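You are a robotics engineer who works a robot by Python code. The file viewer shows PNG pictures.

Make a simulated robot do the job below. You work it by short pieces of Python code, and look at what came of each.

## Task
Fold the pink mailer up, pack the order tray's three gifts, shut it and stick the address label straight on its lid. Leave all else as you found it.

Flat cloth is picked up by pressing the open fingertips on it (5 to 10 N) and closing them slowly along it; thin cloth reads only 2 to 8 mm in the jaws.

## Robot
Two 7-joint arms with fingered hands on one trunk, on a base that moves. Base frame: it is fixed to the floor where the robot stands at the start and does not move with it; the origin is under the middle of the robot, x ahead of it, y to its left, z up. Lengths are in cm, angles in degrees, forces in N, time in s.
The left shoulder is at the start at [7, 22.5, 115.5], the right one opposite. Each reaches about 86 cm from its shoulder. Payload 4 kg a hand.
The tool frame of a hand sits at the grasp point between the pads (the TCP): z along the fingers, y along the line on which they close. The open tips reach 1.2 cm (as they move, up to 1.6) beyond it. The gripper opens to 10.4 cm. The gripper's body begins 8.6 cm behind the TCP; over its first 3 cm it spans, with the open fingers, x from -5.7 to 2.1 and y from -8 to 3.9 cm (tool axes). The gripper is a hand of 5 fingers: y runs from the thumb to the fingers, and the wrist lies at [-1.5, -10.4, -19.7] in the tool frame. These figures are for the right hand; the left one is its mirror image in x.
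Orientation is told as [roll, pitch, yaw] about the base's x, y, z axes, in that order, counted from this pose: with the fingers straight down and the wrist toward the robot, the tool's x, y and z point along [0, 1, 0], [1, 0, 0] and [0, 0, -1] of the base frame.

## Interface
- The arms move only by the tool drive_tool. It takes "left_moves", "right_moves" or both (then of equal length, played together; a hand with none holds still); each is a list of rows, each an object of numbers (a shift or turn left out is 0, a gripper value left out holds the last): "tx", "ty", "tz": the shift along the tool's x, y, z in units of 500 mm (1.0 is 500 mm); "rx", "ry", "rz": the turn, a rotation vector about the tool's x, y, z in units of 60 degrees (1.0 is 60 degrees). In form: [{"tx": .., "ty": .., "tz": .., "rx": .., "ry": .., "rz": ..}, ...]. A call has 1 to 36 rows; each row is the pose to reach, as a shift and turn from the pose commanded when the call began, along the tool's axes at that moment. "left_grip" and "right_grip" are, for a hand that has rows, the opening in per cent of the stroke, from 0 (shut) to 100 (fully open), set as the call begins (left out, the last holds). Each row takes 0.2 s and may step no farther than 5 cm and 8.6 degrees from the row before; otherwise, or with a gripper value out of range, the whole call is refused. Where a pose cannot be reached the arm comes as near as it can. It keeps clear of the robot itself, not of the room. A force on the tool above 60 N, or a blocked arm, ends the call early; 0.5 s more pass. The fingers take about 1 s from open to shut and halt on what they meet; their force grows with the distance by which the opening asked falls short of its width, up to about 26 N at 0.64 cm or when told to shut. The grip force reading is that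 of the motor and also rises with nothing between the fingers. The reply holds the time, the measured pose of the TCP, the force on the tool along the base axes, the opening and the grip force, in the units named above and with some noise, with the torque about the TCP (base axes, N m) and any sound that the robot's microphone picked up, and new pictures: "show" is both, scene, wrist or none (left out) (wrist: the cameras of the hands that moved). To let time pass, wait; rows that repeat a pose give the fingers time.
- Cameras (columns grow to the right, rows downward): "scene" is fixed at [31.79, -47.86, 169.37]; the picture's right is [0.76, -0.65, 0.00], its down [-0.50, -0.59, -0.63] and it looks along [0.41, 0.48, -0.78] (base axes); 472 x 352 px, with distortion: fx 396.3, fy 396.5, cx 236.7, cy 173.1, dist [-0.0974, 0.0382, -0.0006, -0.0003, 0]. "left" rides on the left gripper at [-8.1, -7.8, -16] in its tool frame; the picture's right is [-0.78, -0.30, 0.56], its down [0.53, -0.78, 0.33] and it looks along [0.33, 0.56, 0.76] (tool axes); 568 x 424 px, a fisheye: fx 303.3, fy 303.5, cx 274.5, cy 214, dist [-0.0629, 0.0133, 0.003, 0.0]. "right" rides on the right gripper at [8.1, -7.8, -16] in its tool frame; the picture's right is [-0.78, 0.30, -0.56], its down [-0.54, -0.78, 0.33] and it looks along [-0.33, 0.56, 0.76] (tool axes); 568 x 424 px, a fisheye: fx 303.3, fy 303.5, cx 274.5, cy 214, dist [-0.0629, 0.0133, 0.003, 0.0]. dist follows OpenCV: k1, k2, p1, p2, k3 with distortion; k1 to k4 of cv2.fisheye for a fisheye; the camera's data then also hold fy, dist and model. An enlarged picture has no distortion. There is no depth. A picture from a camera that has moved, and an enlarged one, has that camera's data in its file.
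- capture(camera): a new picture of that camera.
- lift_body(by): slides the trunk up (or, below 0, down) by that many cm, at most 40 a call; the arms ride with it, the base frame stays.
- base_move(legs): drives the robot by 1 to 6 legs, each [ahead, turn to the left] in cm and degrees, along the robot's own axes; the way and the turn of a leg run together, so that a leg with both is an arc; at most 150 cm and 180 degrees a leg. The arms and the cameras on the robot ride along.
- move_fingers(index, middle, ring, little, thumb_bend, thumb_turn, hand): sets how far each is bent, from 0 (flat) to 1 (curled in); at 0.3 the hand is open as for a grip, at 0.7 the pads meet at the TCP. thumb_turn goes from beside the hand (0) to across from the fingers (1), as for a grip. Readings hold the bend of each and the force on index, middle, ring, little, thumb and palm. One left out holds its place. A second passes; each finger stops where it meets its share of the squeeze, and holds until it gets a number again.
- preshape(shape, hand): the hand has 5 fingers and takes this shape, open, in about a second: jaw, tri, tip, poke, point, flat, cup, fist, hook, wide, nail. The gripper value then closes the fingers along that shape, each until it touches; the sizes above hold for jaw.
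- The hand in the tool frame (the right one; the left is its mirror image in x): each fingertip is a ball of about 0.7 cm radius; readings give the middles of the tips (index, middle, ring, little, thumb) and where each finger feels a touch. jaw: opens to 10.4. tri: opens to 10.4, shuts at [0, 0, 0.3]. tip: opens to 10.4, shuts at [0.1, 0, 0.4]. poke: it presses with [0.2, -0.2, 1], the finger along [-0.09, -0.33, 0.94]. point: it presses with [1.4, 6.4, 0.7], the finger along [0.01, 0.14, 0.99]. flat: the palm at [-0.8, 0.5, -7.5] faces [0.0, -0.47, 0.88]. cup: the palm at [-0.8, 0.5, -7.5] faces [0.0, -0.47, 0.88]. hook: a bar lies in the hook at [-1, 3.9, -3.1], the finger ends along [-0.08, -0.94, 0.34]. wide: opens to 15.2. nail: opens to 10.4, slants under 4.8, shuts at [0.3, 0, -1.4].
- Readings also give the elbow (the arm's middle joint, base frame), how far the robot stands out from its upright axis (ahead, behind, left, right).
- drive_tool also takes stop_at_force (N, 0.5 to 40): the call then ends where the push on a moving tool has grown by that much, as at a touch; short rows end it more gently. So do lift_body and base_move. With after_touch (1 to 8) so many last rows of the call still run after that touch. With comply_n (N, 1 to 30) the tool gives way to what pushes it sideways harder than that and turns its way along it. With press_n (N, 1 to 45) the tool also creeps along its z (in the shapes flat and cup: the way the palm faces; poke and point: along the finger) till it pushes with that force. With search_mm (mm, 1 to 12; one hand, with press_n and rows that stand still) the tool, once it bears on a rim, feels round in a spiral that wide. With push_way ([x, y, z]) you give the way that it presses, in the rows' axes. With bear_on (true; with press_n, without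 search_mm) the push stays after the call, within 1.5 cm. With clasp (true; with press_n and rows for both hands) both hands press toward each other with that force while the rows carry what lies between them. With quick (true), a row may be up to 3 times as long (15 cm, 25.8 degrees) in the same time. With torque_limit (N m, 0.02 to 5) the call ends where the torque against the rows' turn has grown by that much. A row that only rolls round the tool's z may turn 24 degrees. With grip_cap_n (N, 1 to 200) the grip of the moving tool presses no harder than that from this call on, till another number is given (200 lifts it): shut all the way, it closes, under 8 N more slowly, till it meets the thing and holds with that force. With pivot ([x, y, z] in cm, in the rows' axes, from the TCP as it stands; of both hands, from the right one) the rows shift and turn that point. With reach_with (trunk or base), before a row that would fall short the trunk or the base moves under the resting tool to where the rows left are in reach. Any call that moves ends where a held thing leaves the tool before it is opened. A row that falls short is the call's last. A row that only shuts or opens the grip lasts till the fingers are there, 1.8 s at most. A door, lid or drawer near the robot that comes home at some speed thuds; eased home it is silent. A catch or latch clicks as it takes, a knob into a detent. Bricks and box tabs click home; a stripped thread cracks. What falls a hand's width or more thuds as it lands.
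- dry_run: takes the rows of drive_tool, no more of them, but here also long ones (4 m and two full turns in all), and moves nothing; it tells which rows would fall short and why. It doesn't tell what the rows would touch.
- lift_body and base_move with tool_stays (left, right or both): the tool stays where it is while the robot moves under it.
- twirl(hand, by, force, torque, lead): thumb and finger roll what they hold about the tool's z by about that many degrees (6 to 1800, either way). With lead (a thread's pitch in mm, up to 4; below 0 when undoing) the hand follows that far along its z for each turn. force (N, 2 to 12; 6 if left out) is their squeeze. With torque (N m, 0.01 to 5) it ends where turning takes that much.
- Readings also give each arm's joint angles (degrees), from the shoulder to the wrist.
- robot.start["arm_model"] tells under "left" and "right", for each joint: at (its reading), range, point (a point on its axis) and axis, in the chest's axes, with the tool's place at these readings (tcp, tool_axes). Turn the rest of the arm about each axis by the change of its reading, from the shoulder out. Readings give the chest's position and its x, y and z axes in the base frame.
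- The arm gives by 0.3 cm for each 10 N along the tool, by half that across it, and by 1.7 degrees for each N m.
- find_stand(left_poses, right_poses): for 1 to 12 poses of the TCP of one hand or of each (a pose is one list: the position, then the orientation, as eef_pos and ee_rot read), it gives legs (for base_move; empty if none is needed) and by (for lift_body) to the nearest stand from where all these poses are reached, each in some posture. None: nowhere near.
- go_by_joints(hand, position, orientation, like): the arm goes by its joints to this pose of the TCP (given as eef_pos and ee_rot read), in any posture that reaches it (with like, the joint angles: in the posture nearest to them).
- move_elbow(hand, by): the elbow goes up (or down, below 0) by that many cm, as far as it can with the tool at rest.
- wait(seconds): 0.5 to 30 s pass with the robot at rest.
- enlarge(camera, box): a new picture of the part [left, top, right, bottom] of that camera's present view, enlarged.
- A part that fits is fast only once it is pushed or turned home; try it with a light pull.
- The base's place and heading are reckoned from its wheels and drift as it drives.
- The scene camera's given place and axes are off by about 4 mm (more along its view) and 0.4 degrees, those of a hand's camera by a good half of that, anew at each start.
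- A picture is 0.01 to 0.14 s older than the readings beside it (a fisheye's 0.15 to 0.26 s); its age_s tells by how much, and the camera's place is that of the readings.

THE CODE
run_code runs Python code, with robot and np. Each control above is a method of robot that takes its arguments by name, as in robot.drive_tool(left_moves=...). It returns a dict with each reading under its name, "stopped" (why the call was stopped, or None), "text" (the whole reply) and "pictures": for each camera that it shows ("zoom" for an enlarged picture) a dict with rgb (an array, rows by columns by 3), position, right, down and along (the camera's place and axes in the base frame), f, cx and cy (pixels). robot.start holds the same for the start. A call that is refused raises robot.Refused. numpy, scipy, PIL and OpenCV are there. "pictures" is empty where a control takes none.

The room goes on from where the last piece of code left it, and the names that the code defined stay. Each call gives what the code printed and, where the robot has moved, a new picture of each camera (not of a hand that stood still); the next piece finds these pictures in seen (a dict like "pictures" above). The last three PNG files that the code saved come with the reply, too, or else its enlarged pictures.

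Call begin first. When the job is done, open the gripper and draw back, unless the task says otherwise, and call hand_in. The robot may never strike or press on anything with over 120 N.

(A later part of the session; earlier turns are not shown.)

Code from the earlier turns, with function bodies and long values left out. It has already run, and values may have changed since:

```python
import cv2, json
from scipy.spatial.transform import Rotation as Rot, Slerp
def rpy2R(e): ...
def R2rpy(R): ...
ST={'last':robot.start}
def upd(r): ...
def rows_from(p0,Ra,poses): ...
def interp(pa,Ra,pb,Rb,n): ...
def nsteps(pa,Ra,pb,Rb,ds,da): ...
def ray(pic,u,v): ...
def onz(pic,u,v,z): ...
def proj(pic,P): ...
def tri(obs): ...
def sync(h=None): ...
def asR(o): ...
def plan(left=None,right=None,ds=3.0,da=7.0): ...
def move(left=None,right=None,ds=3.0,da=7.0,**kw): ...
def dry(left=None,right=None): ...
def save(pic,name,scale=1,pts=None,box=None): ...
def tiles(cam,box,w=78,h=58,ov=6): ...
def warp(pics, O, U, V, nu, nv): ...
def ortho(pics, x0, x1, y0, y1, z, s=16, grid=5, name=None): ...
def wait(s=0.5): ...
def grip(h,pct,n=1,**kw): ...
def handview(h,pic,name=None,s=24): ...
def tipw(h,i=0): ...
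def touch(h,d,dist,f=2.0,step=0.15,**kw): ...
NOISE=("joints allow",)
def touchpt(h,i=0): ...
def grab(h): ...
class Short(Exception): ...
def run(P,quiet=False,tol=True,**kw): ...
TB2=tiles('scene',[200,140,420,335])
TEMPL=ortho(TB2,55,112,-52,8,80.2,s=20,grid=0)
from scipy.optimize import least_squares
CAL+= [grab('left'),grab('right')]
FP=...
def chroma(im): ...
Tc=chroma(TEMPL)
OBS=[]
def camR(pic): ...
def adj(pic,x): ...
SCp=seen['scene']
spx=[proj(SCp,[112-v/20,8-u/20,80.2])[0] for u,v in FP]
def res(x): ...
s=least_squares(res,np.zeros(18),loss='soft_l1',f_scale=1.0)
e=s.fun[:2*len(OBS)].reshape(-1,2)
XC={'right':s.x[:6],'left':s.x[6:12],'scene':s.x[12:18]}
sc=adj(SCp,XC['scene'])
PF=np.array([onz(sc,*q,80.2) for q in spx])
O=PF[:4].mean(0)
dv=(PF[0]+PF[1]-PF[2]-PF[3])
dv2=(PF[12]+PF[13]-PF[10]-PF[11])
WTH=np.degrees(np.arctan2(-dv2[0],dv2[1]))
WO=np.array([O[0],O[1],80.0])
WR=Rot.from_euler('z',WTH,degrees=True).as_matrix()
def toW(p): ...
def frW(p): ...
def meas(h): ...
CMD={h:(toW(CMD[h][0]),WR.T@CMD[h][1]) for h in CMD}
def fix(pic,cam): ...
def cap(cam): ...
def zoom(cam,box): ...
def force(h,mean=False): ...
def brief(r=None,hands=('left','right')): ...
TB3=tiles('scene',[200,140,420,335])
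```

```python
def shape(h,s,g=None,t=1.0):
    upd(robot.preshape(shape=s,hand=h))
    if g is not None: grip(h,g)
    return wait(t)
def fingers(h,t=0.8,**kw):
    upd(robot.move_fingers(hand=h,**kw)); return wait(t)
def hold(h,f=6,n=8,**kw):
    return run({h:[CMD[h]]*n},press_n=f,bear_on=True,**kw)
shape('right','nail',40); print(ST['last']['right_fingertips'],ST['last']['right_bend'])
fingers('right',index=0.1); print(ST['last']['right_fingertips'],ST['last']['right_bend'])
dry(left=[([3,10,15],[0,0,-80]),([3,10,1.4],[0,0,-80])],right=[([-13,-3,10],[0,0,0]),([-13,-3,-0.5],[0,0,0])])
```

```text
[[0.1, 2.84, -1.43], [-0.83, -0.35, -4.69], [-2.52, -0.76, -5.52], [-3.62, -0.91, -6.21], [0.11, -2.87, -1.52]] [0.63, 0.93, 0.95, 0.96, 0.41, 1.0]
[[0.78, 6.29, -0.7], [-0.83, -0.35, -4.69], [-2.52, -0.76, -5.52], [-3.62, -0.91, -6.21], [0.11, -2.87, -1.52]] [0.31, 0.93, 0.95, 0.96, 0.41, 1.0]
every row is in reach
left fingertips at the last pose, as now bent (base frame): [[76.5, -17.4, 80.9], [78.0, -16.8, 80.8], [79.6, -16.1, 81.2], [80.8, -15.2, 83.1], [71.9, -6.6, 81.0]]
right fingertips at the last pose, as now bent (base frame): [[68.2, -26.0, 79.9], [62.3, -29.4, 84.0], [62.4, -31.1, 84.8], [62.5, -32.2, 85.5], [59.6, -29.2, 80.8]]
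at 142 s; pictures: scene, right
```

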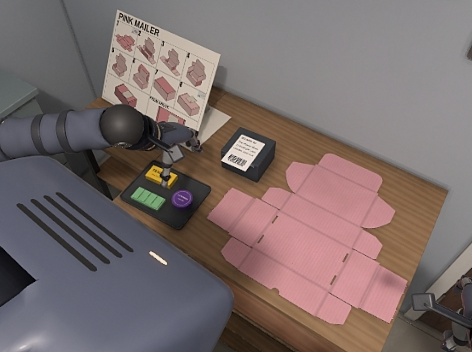

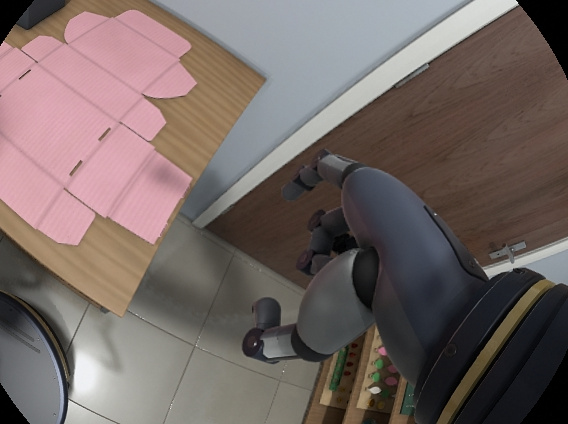

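```python
fingers('right',index=1.0); fingers('right',index=1.0); print(ST['last']['right_fingertips'],ST['last']['right_bend'])
move(left=[([2.5,12,15],[0,0,-80]),([2.5,10,2.0],[0,0,-80])],quiet=True)
touch('left',[0,0,-1],1.2,f=2,step=0.1)
r=hold('left',6); print(r['left_touch'])
def at(h,i,p,e):
    R=asR(e); return (np.array(p,float)-R@np.array(ST['last'][h+'_fingertips'][i]),R)
move(right=[at('right',4,[-15.5,-4,14],[0,0,0]),at('right',4,[-15.5,-4,1.8],[0,0,0])])
```

```text
[[0.49, -1.06, -5.32], [-0.83, -0.35, -4.69], [-2.52, -0.76, -5.52], [-3.62, -0.91, -6.21], [0.11, -2.87, -1.52]] [0.97, 0.93, 0.95, 0.96, 0.41, 1.0]
  >> stopped in row 6 (left hand): the force on the tool changed by as much as was asked; the commanded pose now lies on the row's line, as far along as the tool got
t=151.3 STOPPED
 left: pos [2.57 9.51 1.48] rpy [ -0.5  -0.2 -80.2] F [0.1 0.7 0.1] w 10.35 ff [0.0, 0.6, 0.1, 0.0, 0.1, 0.0] idx [2.95 3.69 1.28] thumb [ 1.47 15.29  1.21] q [56.9, 23.3, -72.1, 63.5, 93.0, -56.4, -57.6]
t=153.0
 left: pos [2.41 9.4  1.32] rpy [ -0.3  -1.  -80.2] F [-0.7  0.9  4.8] w 10.39 ff [0.1, 7.5, 0.0, 0.0, 0.0, 0.1] idx [2.78 3.58 1.19] thumb [ 1.31 15.18  0.97] q [56.5, 23.2, -71.6, 63.1, 93.4, -56.1, -58.6]
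[None, [1.12, 6.11, 1.17], None, None, None]
t=156.4
 right: pos [-12.71  -4.16   0.15] rpy [-0.2  0.2  0.3] F [-0.7  0.3  0.4] w 3.42 ff [0.0, 0.1, 0.1, 0.0, 0.0, 0.0] idx [-13.18  -3.67   5.98] thumb [-15.58  -4.06   1.68] q [53.8, 31.8, -99.0, 116.2, 12.4, -84.6, 98.4]
at 156 s; pictures: scene, right, left
```

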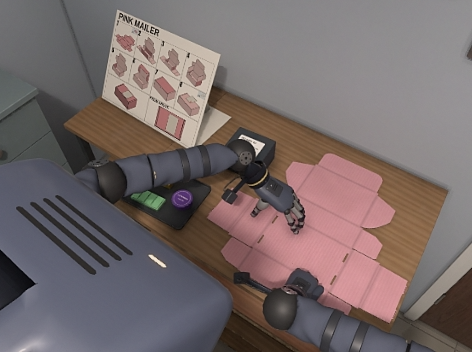

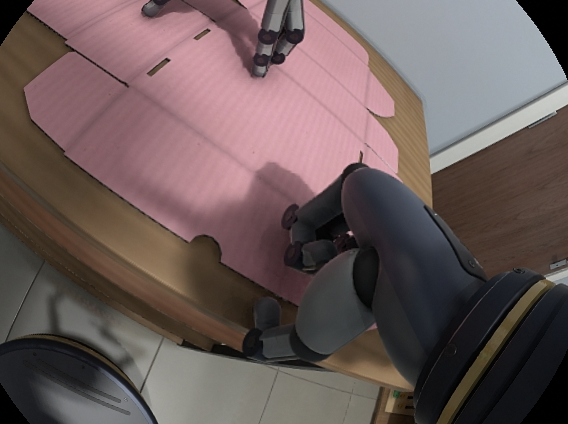

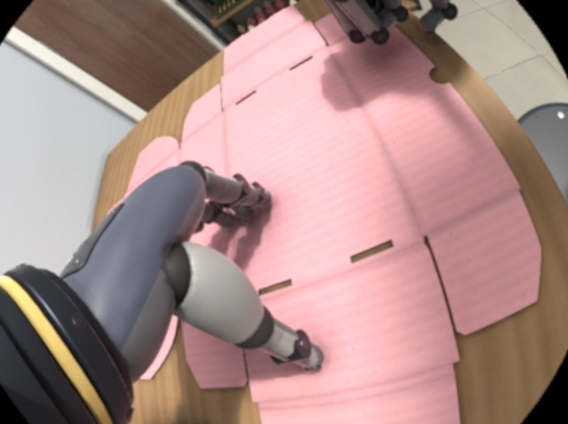

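```python
def tl(h):
    r=ST['last']; return f"{h}: F {np.round(force(h,True),1)} ff {r[h+'_finger forces']} touch {[None if touchpt(h,i) is None else np.round(touchpt(h,i),2).tolist() for i in range(5)]}"
touch('right',[0,0,-1],1.5,f=1.5,step=0.06)
wait(.5); print(tl('right'),ST['last']['right_touch'],ST['last']['right_fingertips'][4],tipw('right',4)); print(tl('left'))
z=zoom('right',[200,240,340,345])
```

```text
>> stopped in row 15 (right hand): the force on the tool changed by as much as was asked; the commanded pose now lies on the row's line, as far along as the tool got
t=160.0 STOPPED
 right: pos [-12.63  -4.22  -0.76] rpy [-0.2  0.2  0.3] F [-0.4  0.1  1. ] w 3.39 ff [0.0, 0.0, 0.1, 0.0, 1.2, 0.0] idx [-13.09  -3.73   5.07] thumb [-15.49  -4.12   0.77] q [52.9, 31.7, -99.2, 115.0, 11.5, -83.5, 98.6]
right: F [0.2 0.4 1.2] ff [0.0, 0.1, 0.0, 0.0, 1.3, 0.0] touch [None, None, None, None, [-14.93, -4.48, -0.06]] [None, None, None, None, [-0.24, -2.31, -0.69]] [0.11, -2.87, -1.52] [-15.49  -4.13   0.77]
left: F [-1.5  1.8  6. ] ff [0.0, 5.8, 0.1, 0.0, 0.1, 0.0] touch [None, [4.66, 3.66, 0.41], None, None, None]
at 161 s; pictures: scene, right, 235_zoom.png
```

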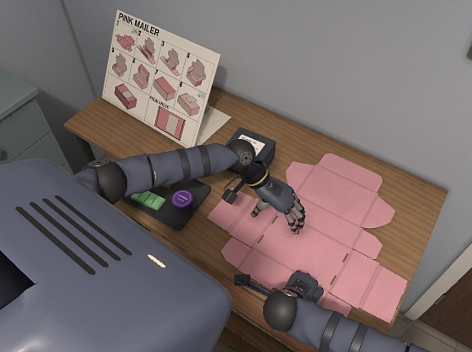

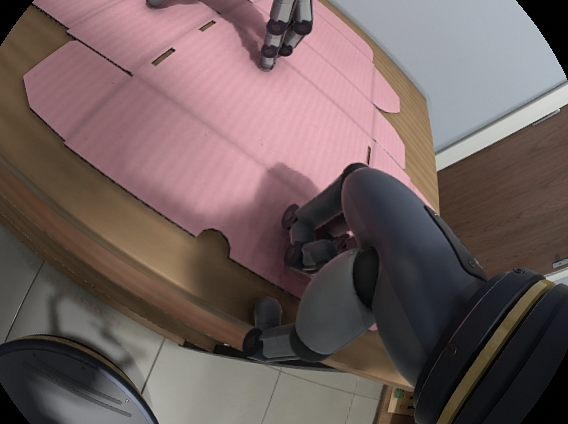

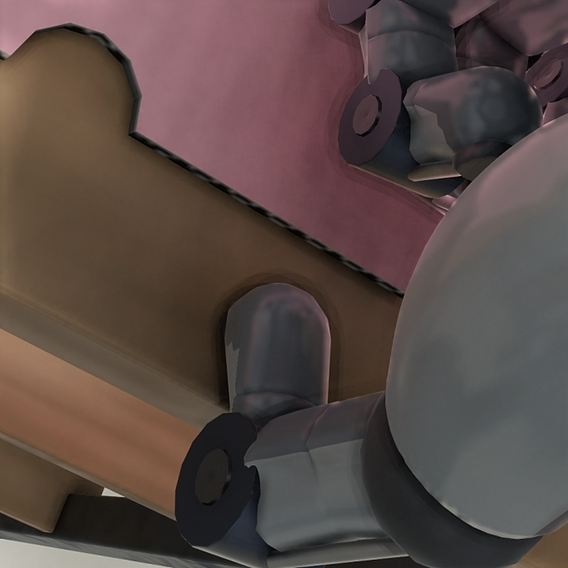

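```python
def slide(h,d,n=5,**kw):
    p,R=CMD[h]; d=np.array(d,float)
    return run({h:[(p+d*k/n,R) for k in range(1,n+1)]},quiet=True,**kw)
for i in range(5):
    slide('right',[0.35,0,0],4,press_n=2); print(tipw('right',4),tl('right'))
print(tl('left'))
z=zoom('right',[200,240,340,345])
```

```text
[-15.21  -4.07   0.8 ] right: F [-1.   0.2  2.6] ff [0.1, 0.0, 0.0, 0.0, 2.4, 0.0] touch [None, None, None, None, [-14.66, -4.36, -0.02]]
[-14.8   -4.17   0.81] right: F [-0.2 -0.1  2.2] ff [0.1, 0.0, 0.0, 0.0, 2.0, 0.0] touch [None, None, None, None, [-14.22, -4.54, 0.04]]
[-14.5   -4.11   0.78] right: F [-1.4  0.5  2. ] ff [0.0, 0.0, 0.1, 0.0, 2.4, 0.0] touch [None, None, None, None, [-13.89, -4.43, -0.11]]
[-14.18  -4.3    0.82] right: F [-1.3 -0.7  1.8] ff [0.0, 0.0, 0.1, 0.0, 2.3, 0.0] touch [None, None, None, None, [-13.61, -4.6, 0.03]]
[-14.04  -4.19   0.9 ] right: F [-4.7 -0.9  3. ] ff [0.0, 0.0, 0.1, 0.1, 5.8, 0.1] touch [None, None, None, None, [-13.48, -4.33, 0.19]]
left: F [0.9 0.7 6.8] ff [0.1, 6.8, 0.0, 0.0, 0.0, 0.1] touch [None, [4.5, 3.54, 0.24], None, None, None]
at 166 s; pictures: scene, right, 243_zoom.png
```

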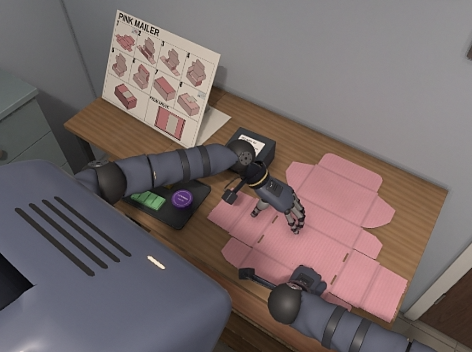

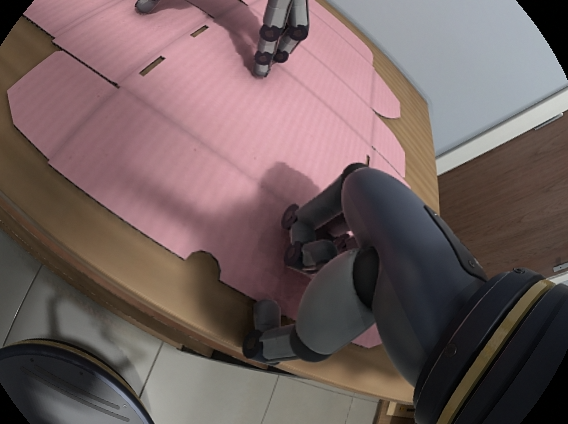

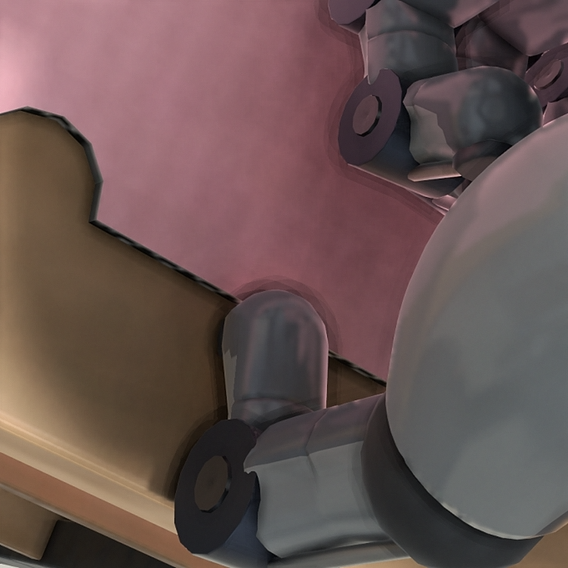

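```python
for i in range(3):
    slide('right',[0.03*(i+1),0,0.4],4,press_n=3,push_way=[0,1,0]); print(tipw('right',4),tl('right'))
print(tl('left'))
z=zoom('right',[140,200,340,345])
ortho(tiles('scene',[200,140,420,335],w=118,h=88),-20,38,-30,30,0.2,s=14,name='o1.png')
save(z,'z.png')
```

```text
[-13.93  -4.07   1.12] right: F [-1.2 -0.7 -0.1] ff [0.0, 0.0, 0.0, 0.1, 1.5, 0.0] touch [None, None, None, None, [-13.35, -4.43, 0.32]]
[-13.53  -4.22   1.52] right: F [-1.7 -0.9  0.2] ff [0.1, 0.0, 0.0, 0.0, 0.0, 0.0] touch [None, None, None, None, None]
[-13.03  -4.1    1.82] right: F [ 0.4 -0.7  0.8] ff [0.0, 0.0, 0.0, 0.0, 0.1, 0.0] touch [None, None, None, None, None]
left: F [0.1 0.1 6.4] ff [0.1, 6.9, 0.0, 0.1, 0.1, 0.0] touch [None, [4.57, 3.47, 0.38], None, None, None]
at 170 s; pictures: scene, right, o1.png, z.png
```

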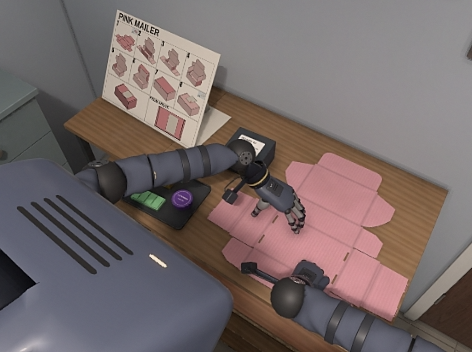

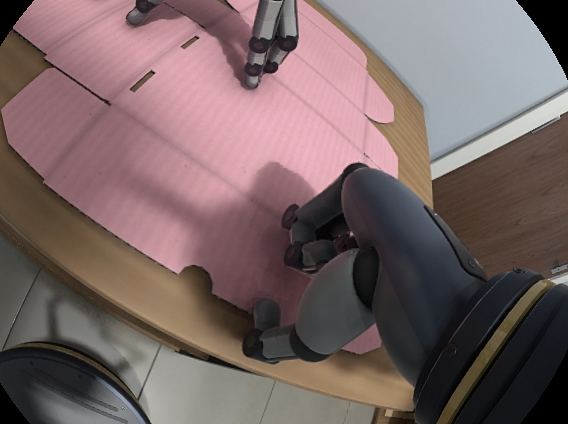

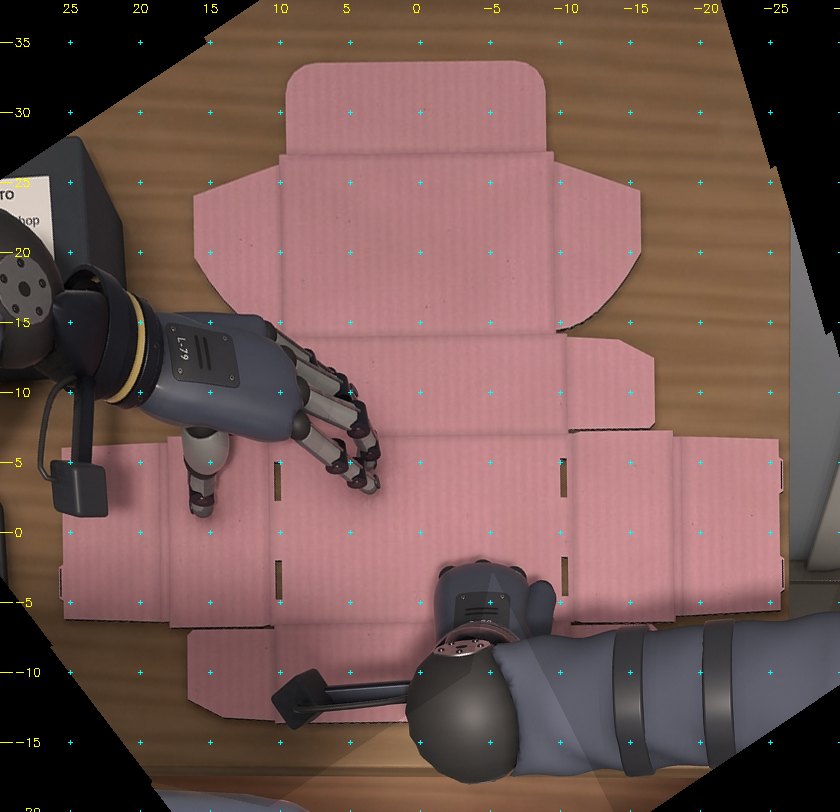

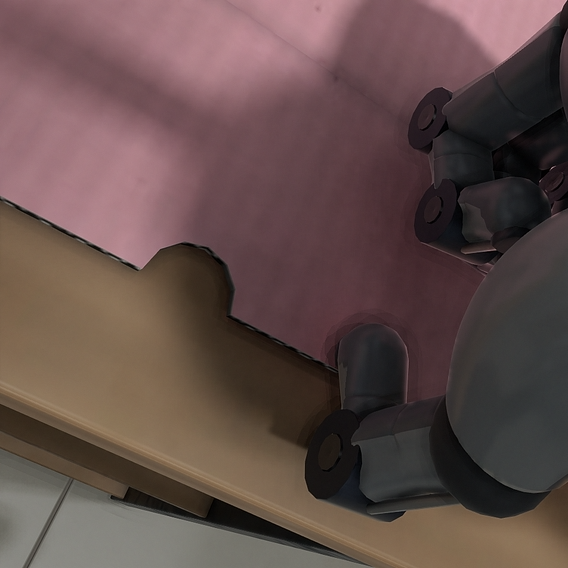

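```python
slide('right',[-1,0,8],4)
shape('right','jaw',100)
move(right=[([0,-11,10],[0,0,60]),([1,-11,2.2],[0,0,60])],quiet=True)
touch('right',[0,0,-1],1.4,f=1.5,step=0.1)
def drag(d,f=4,n=12,hands=('left','right'),**kw):
    for h in hands: sync(h)
    d=np.array(list(d)+[0.])
    return run({h:[CMD[h]]*2+[(CMD[h][0]+d*k/n,CMD[h][1]) for k in range(1,n+1)] for h in hands},press_n=f,**kw)
drag([-2.5,0],f=3,n=8); print(tl('left')); print(tl('right'))
def top(x0=-25,x1=36,y0=-36,y1=30,z=0.2,s=14,name='o1.png',w=118,h=88):
    c=proj(fix(SCp,'scene'),[[x,y,z] for x in (x0,x1) for y in (y0,y1)])
    b=[max(0,c[:,0].min()),max(0,c[:,1].min()),min(472,c[:,0].max()),min(352,c[:,1].max())]
    T=tiles('scene',[int(k) for k in b],w=w,h=h); ortho(T,x0,x1,y0,y1,z,s=s,name=name); return T
T=top()
```

```text
>> stopped in row 12 (right hand): the force on the tool changed by as much as was asked; the commanded pose now lies on the row's line, as far along as the tool got
t=179.5 STOPPED
 right: pos [  0.94 -11.     1.32] rpy [-0.1 -0.4 60. ] F [ 0.9 -0.9  1.7] w 10.13 ff [0.0, 1.7, 0.1, 0.0, 0.0, 0.1] idx [ 3.33 -5.63  1.04] thumb [ -2.07 -16.14   1.02] q [70.3, 43.3, -101.8, 86.9, 86.5, -27.7, -16.2]
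t=181.9
 left: pos [0.11 9.5  1.33] rpy [ -0.3  -0.6 -79.9] F [ 0.6 -0.3  2.6] w 10.38 ff [0.0, 2.8, 0.0, 0.0, 0.1, 0.0] idx [0.51 3.68 1.16] thumb [-0.92 15.48  1.1 ] q [54.8, 27.0, -72.1, 71.6, 90.2, -54.8, -53.0]
 right: pos [ -1.4  -10.84   1.34] rpy [-0.1 -0.8 59.8] F [2.6 1.1 4.5] w 10.13 ff [0.1, 3.9, 0.1, 0.0, 0.1, 0.0] idx [ 1.   -5.48  1.1 ] thumb [ -4.44 -15.97   1.  ] q [69.8, 45.8, -102.7, 92.5, 78.9, -26.5, -8.6]
left: F [ 0.6 -0.3  2.6] ff [0.0, 2.8, 0.0, 0.0, 0.1, 0.0] touch [None, [2.24, 3.55, 0.24], None, None, None]
right: F [2.6 1.1 4.5] ff [0.1, 3.9, 0.1, 0.0, 0.1, 0.0] touch [None, [2.5, -5.89, 0.22], None, None, None]
at 182 s; pictures: scene, right, left, o1.png
```

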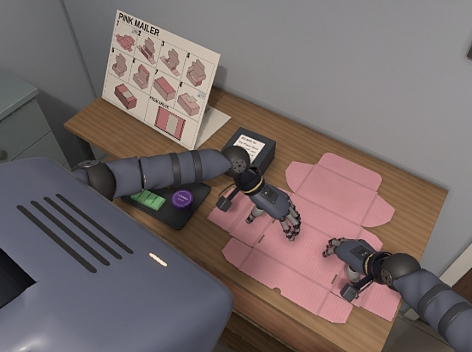

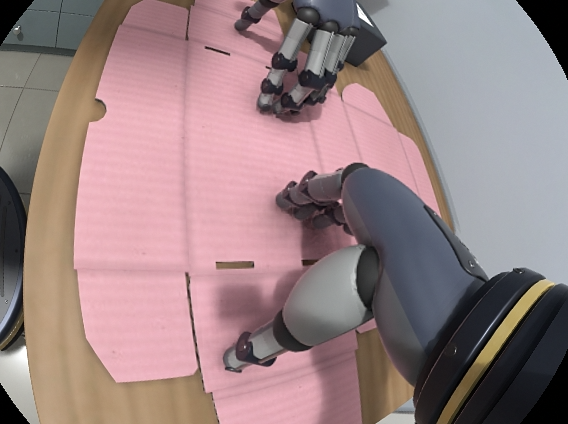

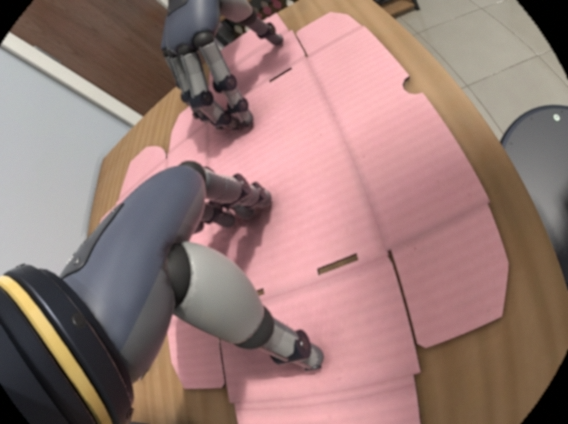

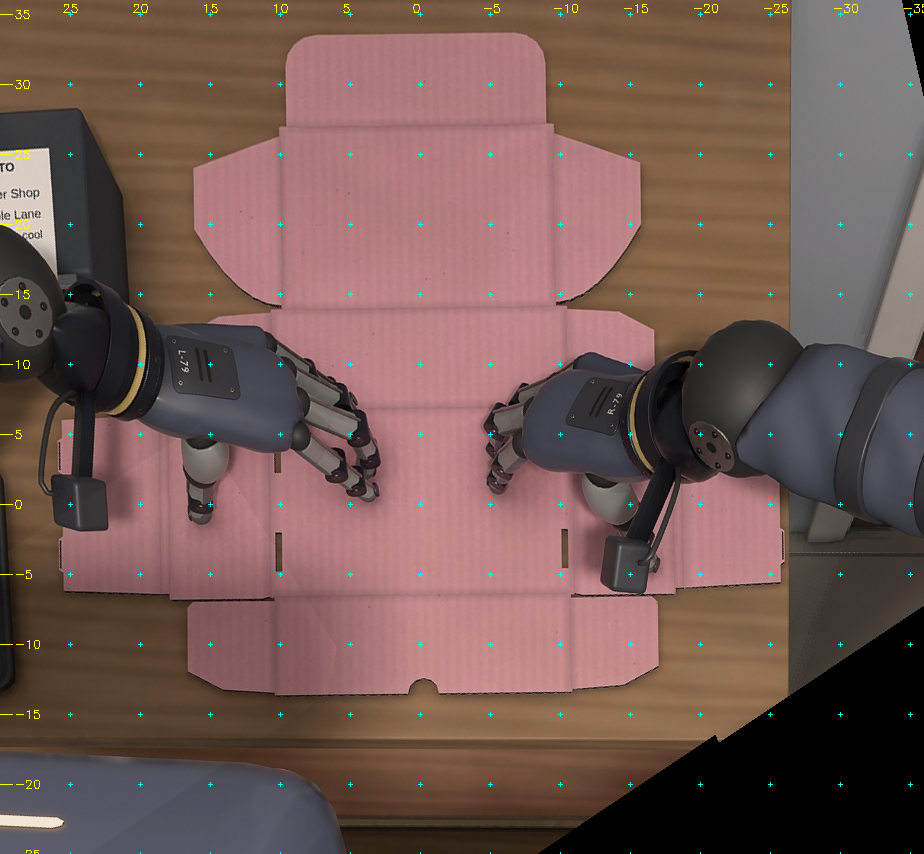

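```python
move(left=[(CMD['left'][0]+[0,4,4],CMD['left'][1])],right=[(CMD['right'][0]+[0,-4,4],CMD['right'][1])],quiet=True)
shape('left','flat',t=.5); shape('right','flat',t=1.5)
print(ST['last']['left_fingertips'],ST['last']['right_fingertips'])
move(left=[at('left',1,[3.5,6,1.8],[0,0,-70])],right=[at('right',1,[3.5,-6,1.8],[0,0,70])])
touch('left',[0,0,-1],1.5,f=1.5,step=0.1,quiet=True);touch('right',[0,0,-1],1.5,f=1.5,step=0.1,quiet=True)
drag([-2.5,0],f=3,n=8,push_way=[0,0,1]); print(tl('left')); print(tl('right'))
T=top()
```

```text
[[-1.13, 9.24, -1.98], [1.0, 10.58, -1.99], [3.35, 9.63, -2.45], [5.38, 7.35, -3.27], [-4.11, 5.7, -4.7]] [[1.09, 9.42, -2.08], [-1.05, 10.69, -1.95], [-3.3, 9.82, -2.44], [-5.36, 7.29, -3.33], [3.95, 5.61, -4.66]]
t=187.6
 left: pos [-1.28 15.61 -0.48] rpy [  0.1   0.5 -70.8] F [-0.3 -0.1 -0.5] w 0.0 ff [0.0, 0.0, 0.0, 0.0, 0.0, 0.1] idx [0.69 6.49 1.42] thumb [-3.28  8.84  4.16] q [51.1, 36.5, -71.9, 78.8, 86.8, -49.1, -45.6]
 right: pos [ -1.05 -16.    -0.26] rpy [ 0.1  0.8 70.3] F [ 1.2 -0.2  0.2] w 0.0 ff [0.1, 0.0, 0.1, 0.0, 0.0, 0.1] idx [ 1.12 -6.74  1.69] thumb [-2.84 -9.33  4.33] q [65.9, 48.6, -97.7, 84.9, 103.4, -33.4, -45.8]
  >> stopped in row 10 (left hand): the force on the tool changed by as much as was asked; the commanded pose now lies on the row's line, as far along as the tool got
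  >> stopped in row 9 (right hand): the force on the tool changed by as much as was asked; the commanded pose now lies on the row's line, as far along as the tool got
t=195.0
 left: pos [-3.6  15.66 -1.37] rpy [  0.2  -0.3 -70. ] F [0.8 0.2 2.5] w 0.0 ff [0.0, 2.8, 0.1, 0.1, 0.0, 0.0] idx [-1.49  6.22  1.03] thumb [-5.54  8.91  3.35] q [48.2, 39.1, -72.0, 83.4, 84.6, -46.5, -43.3]
 right: pos [ -3.69 -15.91  -1.15] rpy [ 0.   0.1 70.2] F [ 1.7 -0.1  3.5] w 0.0 ff [0.0, 3.6, 0.1, 0.0, 0.0, 0.0] idx [-1.54 -6.4   1.26] thumb [-5.5  -9.28  3.5 ] q [64.2, 51.0, -98.8, 89.6, 99.3, -29.7, -42.3]
left: F [0.8 0.2 2.5] ff [0.0, 2.8, 0.1, 0.1, 0.0, 0.0] touch [None, [1.09, 5.99, 0.38], None, None, None]
right: F [ 1.7 -0.1  3.5] ff [0.0, 3.6, 0.1, 0.0, 0.0, 0.0] touch [None, [1.04, -6.27, 0.45], None, None, None]
at 195 s; pictures: scene, right, left, o1.png
```

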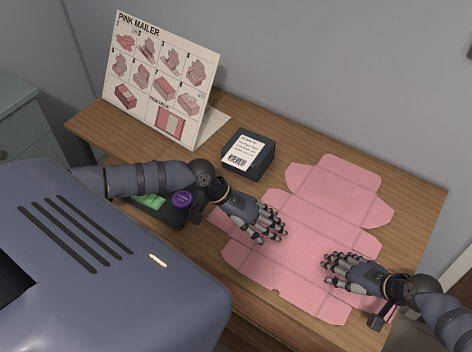

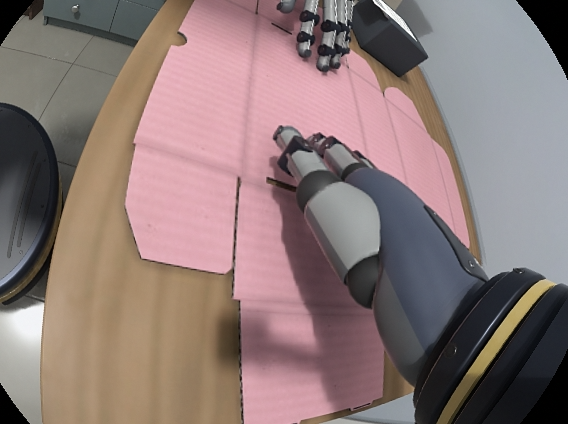

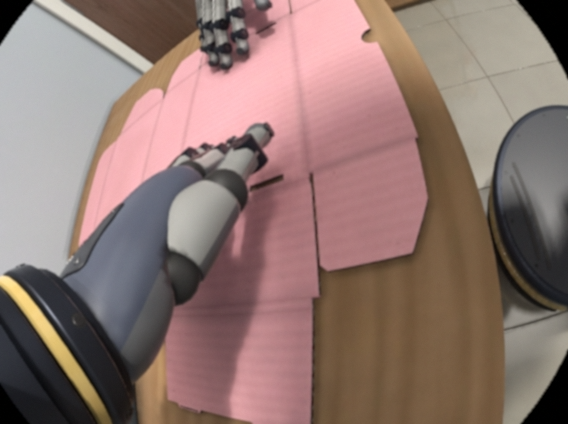

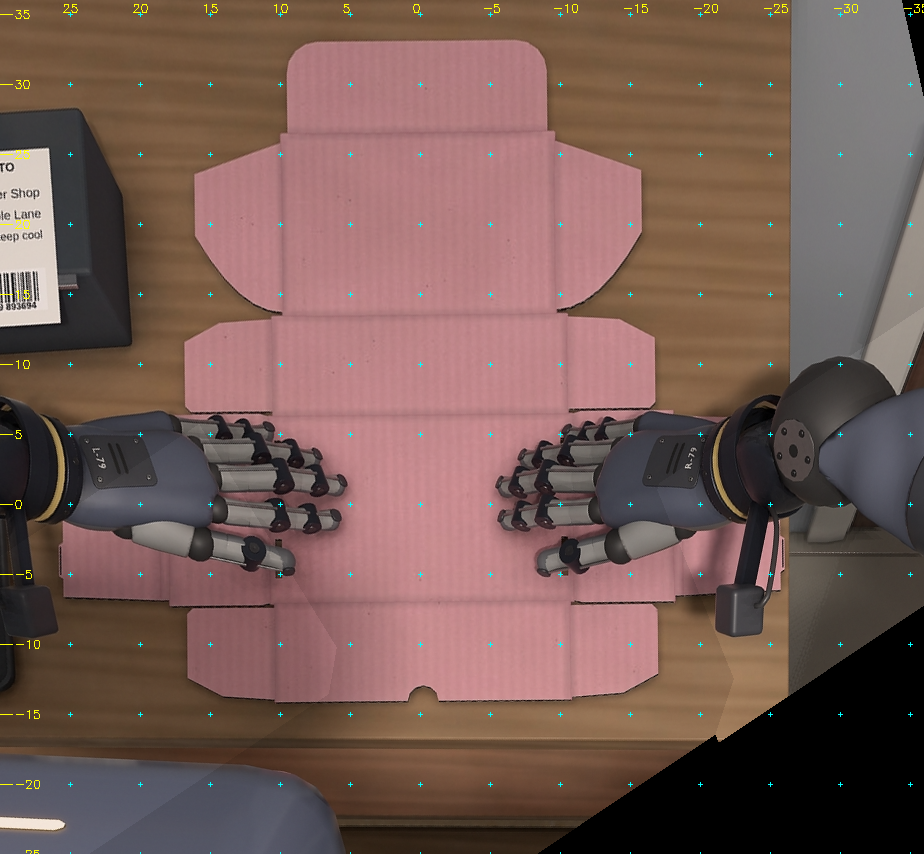

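```python
run({h:[CMD[h]]*8 for h in CMD},press_n=8,push_way=[0,0,1],quiet=True); print(tl('left')); print(tl('right')); print(ST['last']['left_touch'],ST['last']['left_fingertips'])
drag([-2.5,0],f=8,n=10,push_way=[0,0,1]); print(tl('left')); print(tl('right'))
T=top()
```

```text
left: F [-0.2  2.   5.8] ff [0.0, 7.0, 0.0, 0.0, 0.0, 0.0] touch [None, [1.09, 6.0, 0.29], None, None, None]
right: F [ 1.5 -1.   6. ] ff [0.0, 7.5, 0.0, 0.0, 0.1, 0.1] touch [None, [0.96, -6.13, 0.24], None, None, None]
[None, [1.06, 10.66, -1.77], None, None, None] [[-1.15, 9.51, -2.49], [0.93, 10.74, -2.17], [3.35, 9.63, -2.45], [5.45, 7.29, -3.34], [-4.11, 5.7, -4.7]]
t=199.9
 left: pos [-5.77 15.51 -1.54] rpy [  0.5  -1.8 -69.5] F [3.7 0.1 8.3] w 9.6 ff [0.0, 8.2, 0.0, 0.0, 0.0, 0.1] idx [-3.57  6.27  1.24] thumb [-7.72  8.86  3.3 ] q [45.5, 42.2, -71.8, 88.7, 82.5, -43.5, -40.7]
 right: pos [ -5.98 -15.73  -1.39] rpy [-0.4 -0.9 69.8] F [ 2.4 -1.   9. ] w 0.0 ff [0.0, 8.7, 0.0, 0.0, 0.0, 0.0] idx [-3.79 -6.28  1.18] thumb [-7.8  -9.16  3.33] q [63.1, 53.7, -99.8, 94.6, 95.0, -26.4, -38.4]
left: F [3.7 0.1 8.3] ff [0.0, 8.2, 0.0, 0.0, 0.0, 0.1] touch [None, [-1.06, 5.99, 0.27], None, None, None]
right: F [ 2.4 -1.   9. ] ff [0.0, 8.7, 0.0, 0.0, 0.0, 0.0] touch [None, [-1.37, -6.13, 0.28], None, None, None]
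at 200 s; pictures: scene, right, left, o1.png
```

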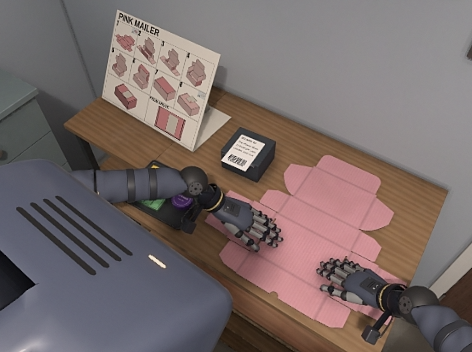

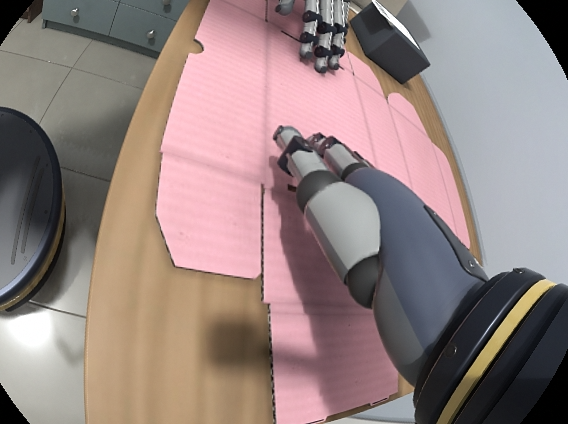

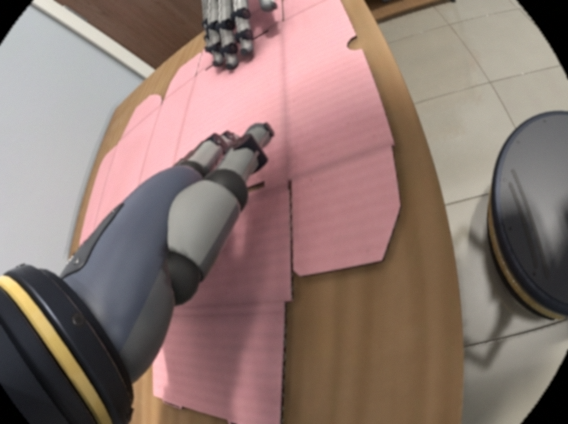

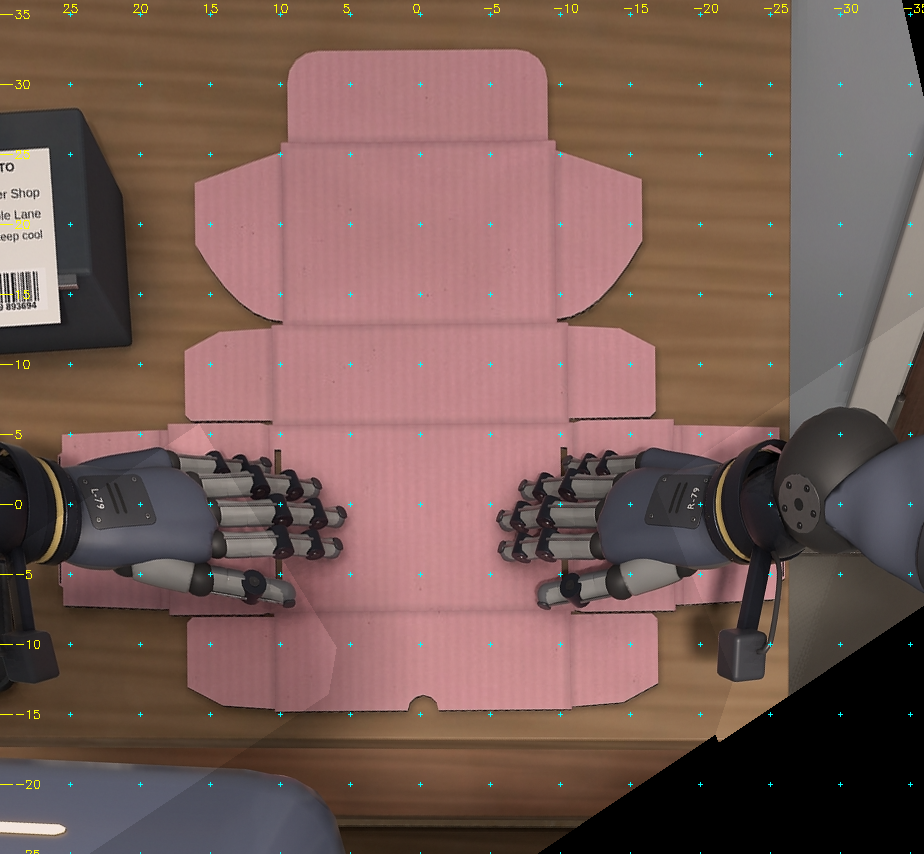

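```python
move(left=[(CMD['left'][0]+[0,0,5],CMD['left'][1])],right=[(CMD['right'][0]+[0,0,5],CMD['right'][1])],quiet=True)
shape('left','point',t=.5); shape('right','point',t=2)
print(ST['last']['left_fingertips'],ST['last']['right_fingertips'])
move(left=[at('left',0,[3,18,8],[0,0,-10]),at('left',0,[6.6,21,4],[0,0,-10]),at('left',0,[6.6,21,1.6],[0,0,-10])],right=[at('right',0,[3,-18,8],[0,0,10]),at('right',0,[6.8,-21,4],[0,0,10]),at('right',0,[6.8,-21,1.6],[0,0,10])])
touch('left',[0,0,-1],1.3,f=1.5,step=0.08,quiet=True);touch('right',[0,0,-1],1.3,f=1.5,step=0.08,quiet=True)
print(tl('left'),tipw('left')); print(tl('right'),tipw('right'))
drag([-3,0],f=2,n=15); print(tl('left')); print(tl('right'))
T=top()
```

```text
[[-1.45, 6.33, -0.05], [0.99, -0.68, -5.72], [2.47, -0.88, -6.25], [3.65, -1.0, -6.65], [-1.76, 3.11, -2.73]] [[1.35, 6.22, -0.01], [-1.01, -0.67, -5.71], [-2.44, -1.01, -6.28], [-3.7, -0.98, -6.71], [1.72, 3.06, -2.67]]
t=208.0
 left: pos [ 0.46 23.55  1.35] rpy [  1.4   1.6 -10.8] F [-0.2 -0.5 -0.6] w 0.01 ff [0.0, 0.0, 0.0, 0.1, 0.1, 0.0] idx [ 6.4  20.93  1.19] thumb [ 3.24 21.16  3.95] q [41.8, 43.6, -63.0, 95.2, 33.7, -55.1, 38.7]
 right: pos [  0.8  -23.47   1.07] rpy [-1.   1.4 10.8] F [ 0.3  0.4 -0.5] w 9.57 ff [0.0, 0.0, 0.0, 0.0, 0.1, 0.0] idx [  6.66 -20.98   0.9 ] thumb [  3.54 -21.15   3.63] q [58.0, 56.8, -89.1, 99.3, 34.3, -44.3, 58.2]
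  >> stopped in row 8 (left hand): the force on the tool changed by as much as was asked; the commanded pose now lies on the row's line, as far along as the tool got
  >> stopped in row 8 (right hand): the force on the tool changed by as much as was asked; the commanded pose now lies on the row's line, as far along as the tool got
left: F [0.4 0.1 0.1] ff [0.5, 0.1, 0.0, 0.0, 0.0, 0.0] touch [[6.33, 21.06, 0.04], None, None, None, None] [ 6.39 20.97  0.65]
right: F [-0.3 -0.4  1.7] ff [1.4, 0.1, 0.0, 0.0, 0.1, 0.0] touch [[6.79, -20.78, -0.03], None, None, None, None] [  6.83 -20.96   0.5 ]
t=216.0
 left: pos [-2.51 23.52  0.65] rpy [  1.3   1.  -10.9] F [1.7 0.1 3.5] w 9.58 ff [3.4, 0.1, 0.0, 0.0, 0.0, 0.1] idx [ 3.3  21.01  0.55] thumb [ 0.25 21.13  3.28] q [37.9, 46.4, -62.5, 100.7, 30.0, -55.2, 42.3]
 right: pos [ -2.07 -23.59   0.68] rpy [-1.   0.9 10.8] F [ 2.  -0.   3.5] w 0.0 ff [2.8, 0.0, 0.0, 0.0, 0.1, 0.0] idx [  3.8  -21.04   0.55] thumb [  0.65 -21.27   3.27] q [54.5, 59.8, -88.2, 105.1, 28.9, -45.6, 62.7]
left: F [1.7 0.1 3.5] ff [3.4, 0.1, 0.0, 0.0, 0.0, 0.1] touch [[3.53, 20.56, -0.05], None, None, None, None]
right: F [ 2.  -0.   3.5] ff [2.8, 0.0, 0.0, 0.0, 0.1, 0.0] touch [[3.84, -20.94, -0.06], None, None, None, None]
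at 216 s; pictures: scene, right, left, o1.png
```

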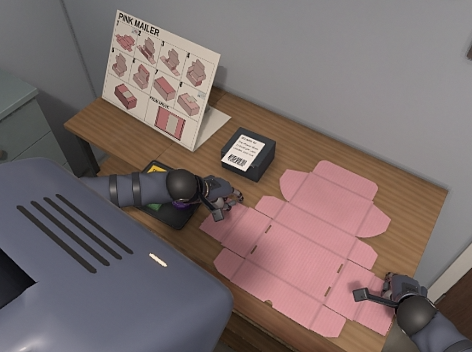

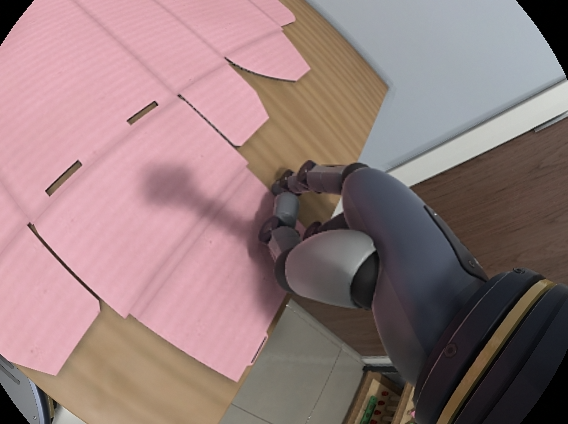

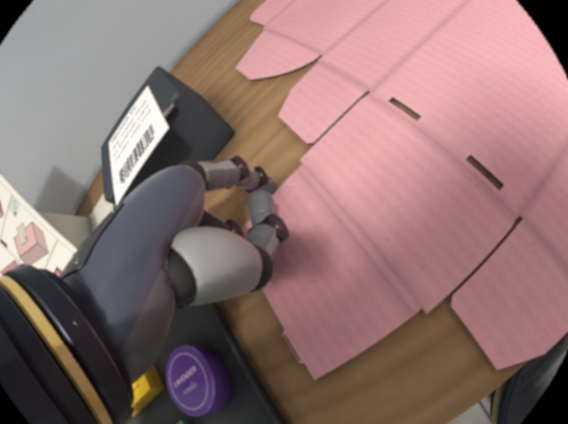

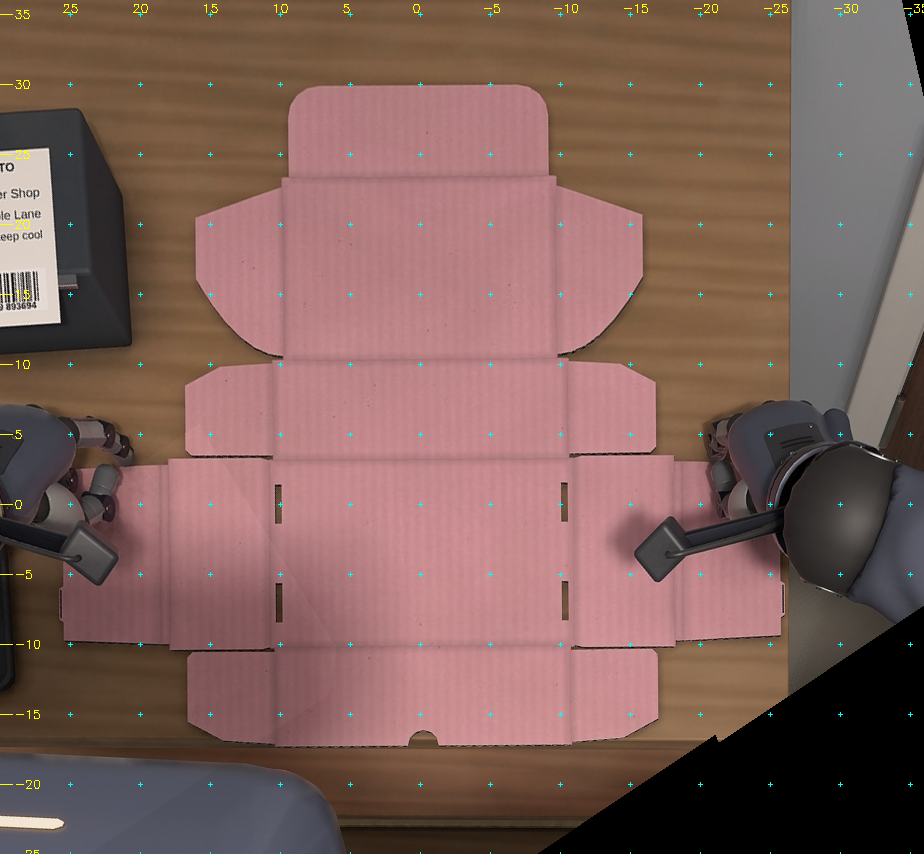

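```python
def resync(hs,n=3):
    P={h:[] for h in hs}
    for i in range(n):
        wait(.5)
        for h in hs: P[h].append(meas(h))
    for h in hs:
        CMD[h]=(np.mean([p for p,R in P[h]],0),Rot.from_matrix([R for p,R in P[h]]).mean().as_matrix())
def goto(left=None,right=None,quiet=False,**kw):
    r=move(left,right,quiet=True,**kw)
    W={h:w[-1] for h,w in (('left',left),('right',right)) if w}
    resync(list(W))
    return move(**{h:[w] for h,w in W.items()},quiet=quiet)
move(left=[(CMD['left'][0]+[-3.3,0,0],CMD['left'][1])],right=[(CMD['right'][0]+[-3.7,0,0],CMD['right'][1])],ds=0.25)
move(left=[(CMD['left'][0]+[0.4,0,0],CMD['left'][1]),(CMD['left'][0]+[0.4,0,8],CMD['left'][1])],right=[(CMD['right'][0]+[0.4,0,0],CMD['right'][1]),(CMD['right'][0]+[0.4,0,8],CMD['right'][1])],quiet=True)
resync(['left','right'])
T=top()
```

```text
t=219.5
 left: pos [-5.73 23.47  0.82] rpy [  1.3   1.2 -10.7] F [1.1 0.3 3.6] w 9.58 ff [2.7, 0.0, 0.0, 0.0, 0.1, 0.0] idx [ 0.21 20.94  0.62] thumb [-2.96 21.1   3.44] q [34.3, 49.5, -62.0, 107.2, 26.9, -56.7, 45.9]
 right: pos [ -5.9  -23.45   0.73] rpy [-1.   0.9 10.7] F [ 1.3 -1.1  2.6] w 0.0 ff [2.7, 0.1, 0.1, 0.0, 0.0, 0.0] idx [  0.11 -20.91   0.6 ] thumb [ -3.18 -21.14   3.32] q [50.8, 63.4, -87.6, 112.0, 23.4, -47.7, 67.1]
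at 222 s; pictures: scene, right, left, o1.png
```

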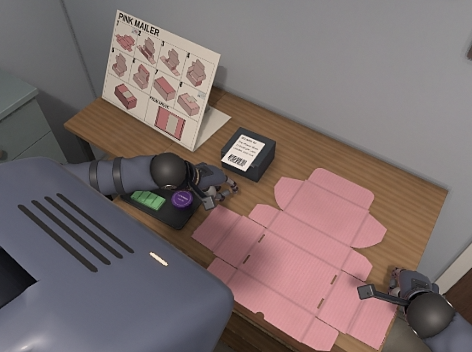

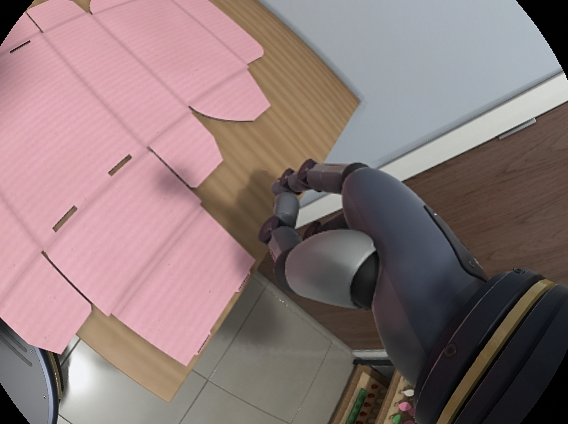

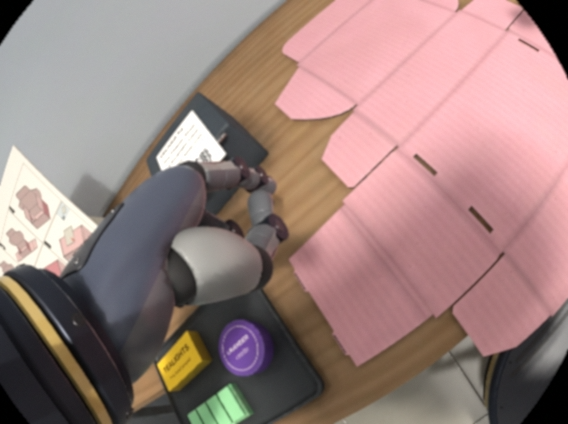

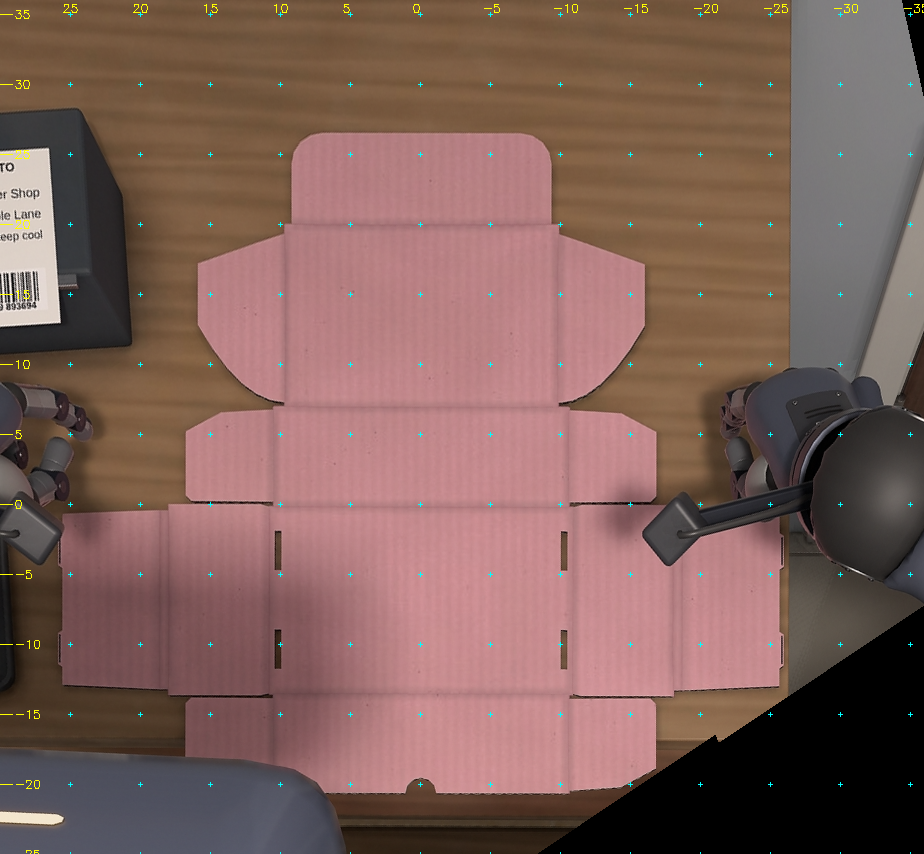

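```python
goto(left=[at('left',0,[-3.5,8,9],[0,0,-75]),at('left',0,[-3.5,4,1.6],[0,0,-75])],quiet=True)
touch('left',[0,0,-1],1.2,f=1.5,step=0.1,quiet=True); hold('left',6,quiet=True); print(tl('left'))
def thumbhook(h):
    shape(h,'nail',40,t=1.0); fingers(h,index=1.0,t=.5); fingers(h,index=1.0,t=.5); print(ST['last'][h+'_fingertips'])
thumbhook('right')
E=[0,-20,15]
dry(right=[at('right',4,[-23,-4,8],E),at('right',4,[-22.5,-4,-1.1],E),at('right',4,[-20,-4,-1.1],E)])
```

```text
>> stopped in row 11 (left hand): the force on the tool changed by as much as was asked; the commanded pose now lies on the row's line, as far along as the tool got
left: F [-0.4  1.4  4.4] ff [5.8, 0.1, 0.1, 0.2, 0.0, 0.0] touch [[-3.32, 3.8, 0.21], None, None, None, None]
[[0.61, -0.41, -5.76], [-0.91, -0.46, -4.61], [-2.55, -0.67, -5.43], [-3.67, -0.76, -6.08], [0.06, -2.92, -1.48]]
every row is in reach
right fingertips at the last pose, as now bent (base frame): [[56.7, -30.3, 83.9], [57.9, -31.4, 82.9], [58.2, -33.0, 83.5], [58.5, -34.1, 84.1], [56.3, -31.2, 79.0]]
at 239 s; pictures: scene, right, left
```

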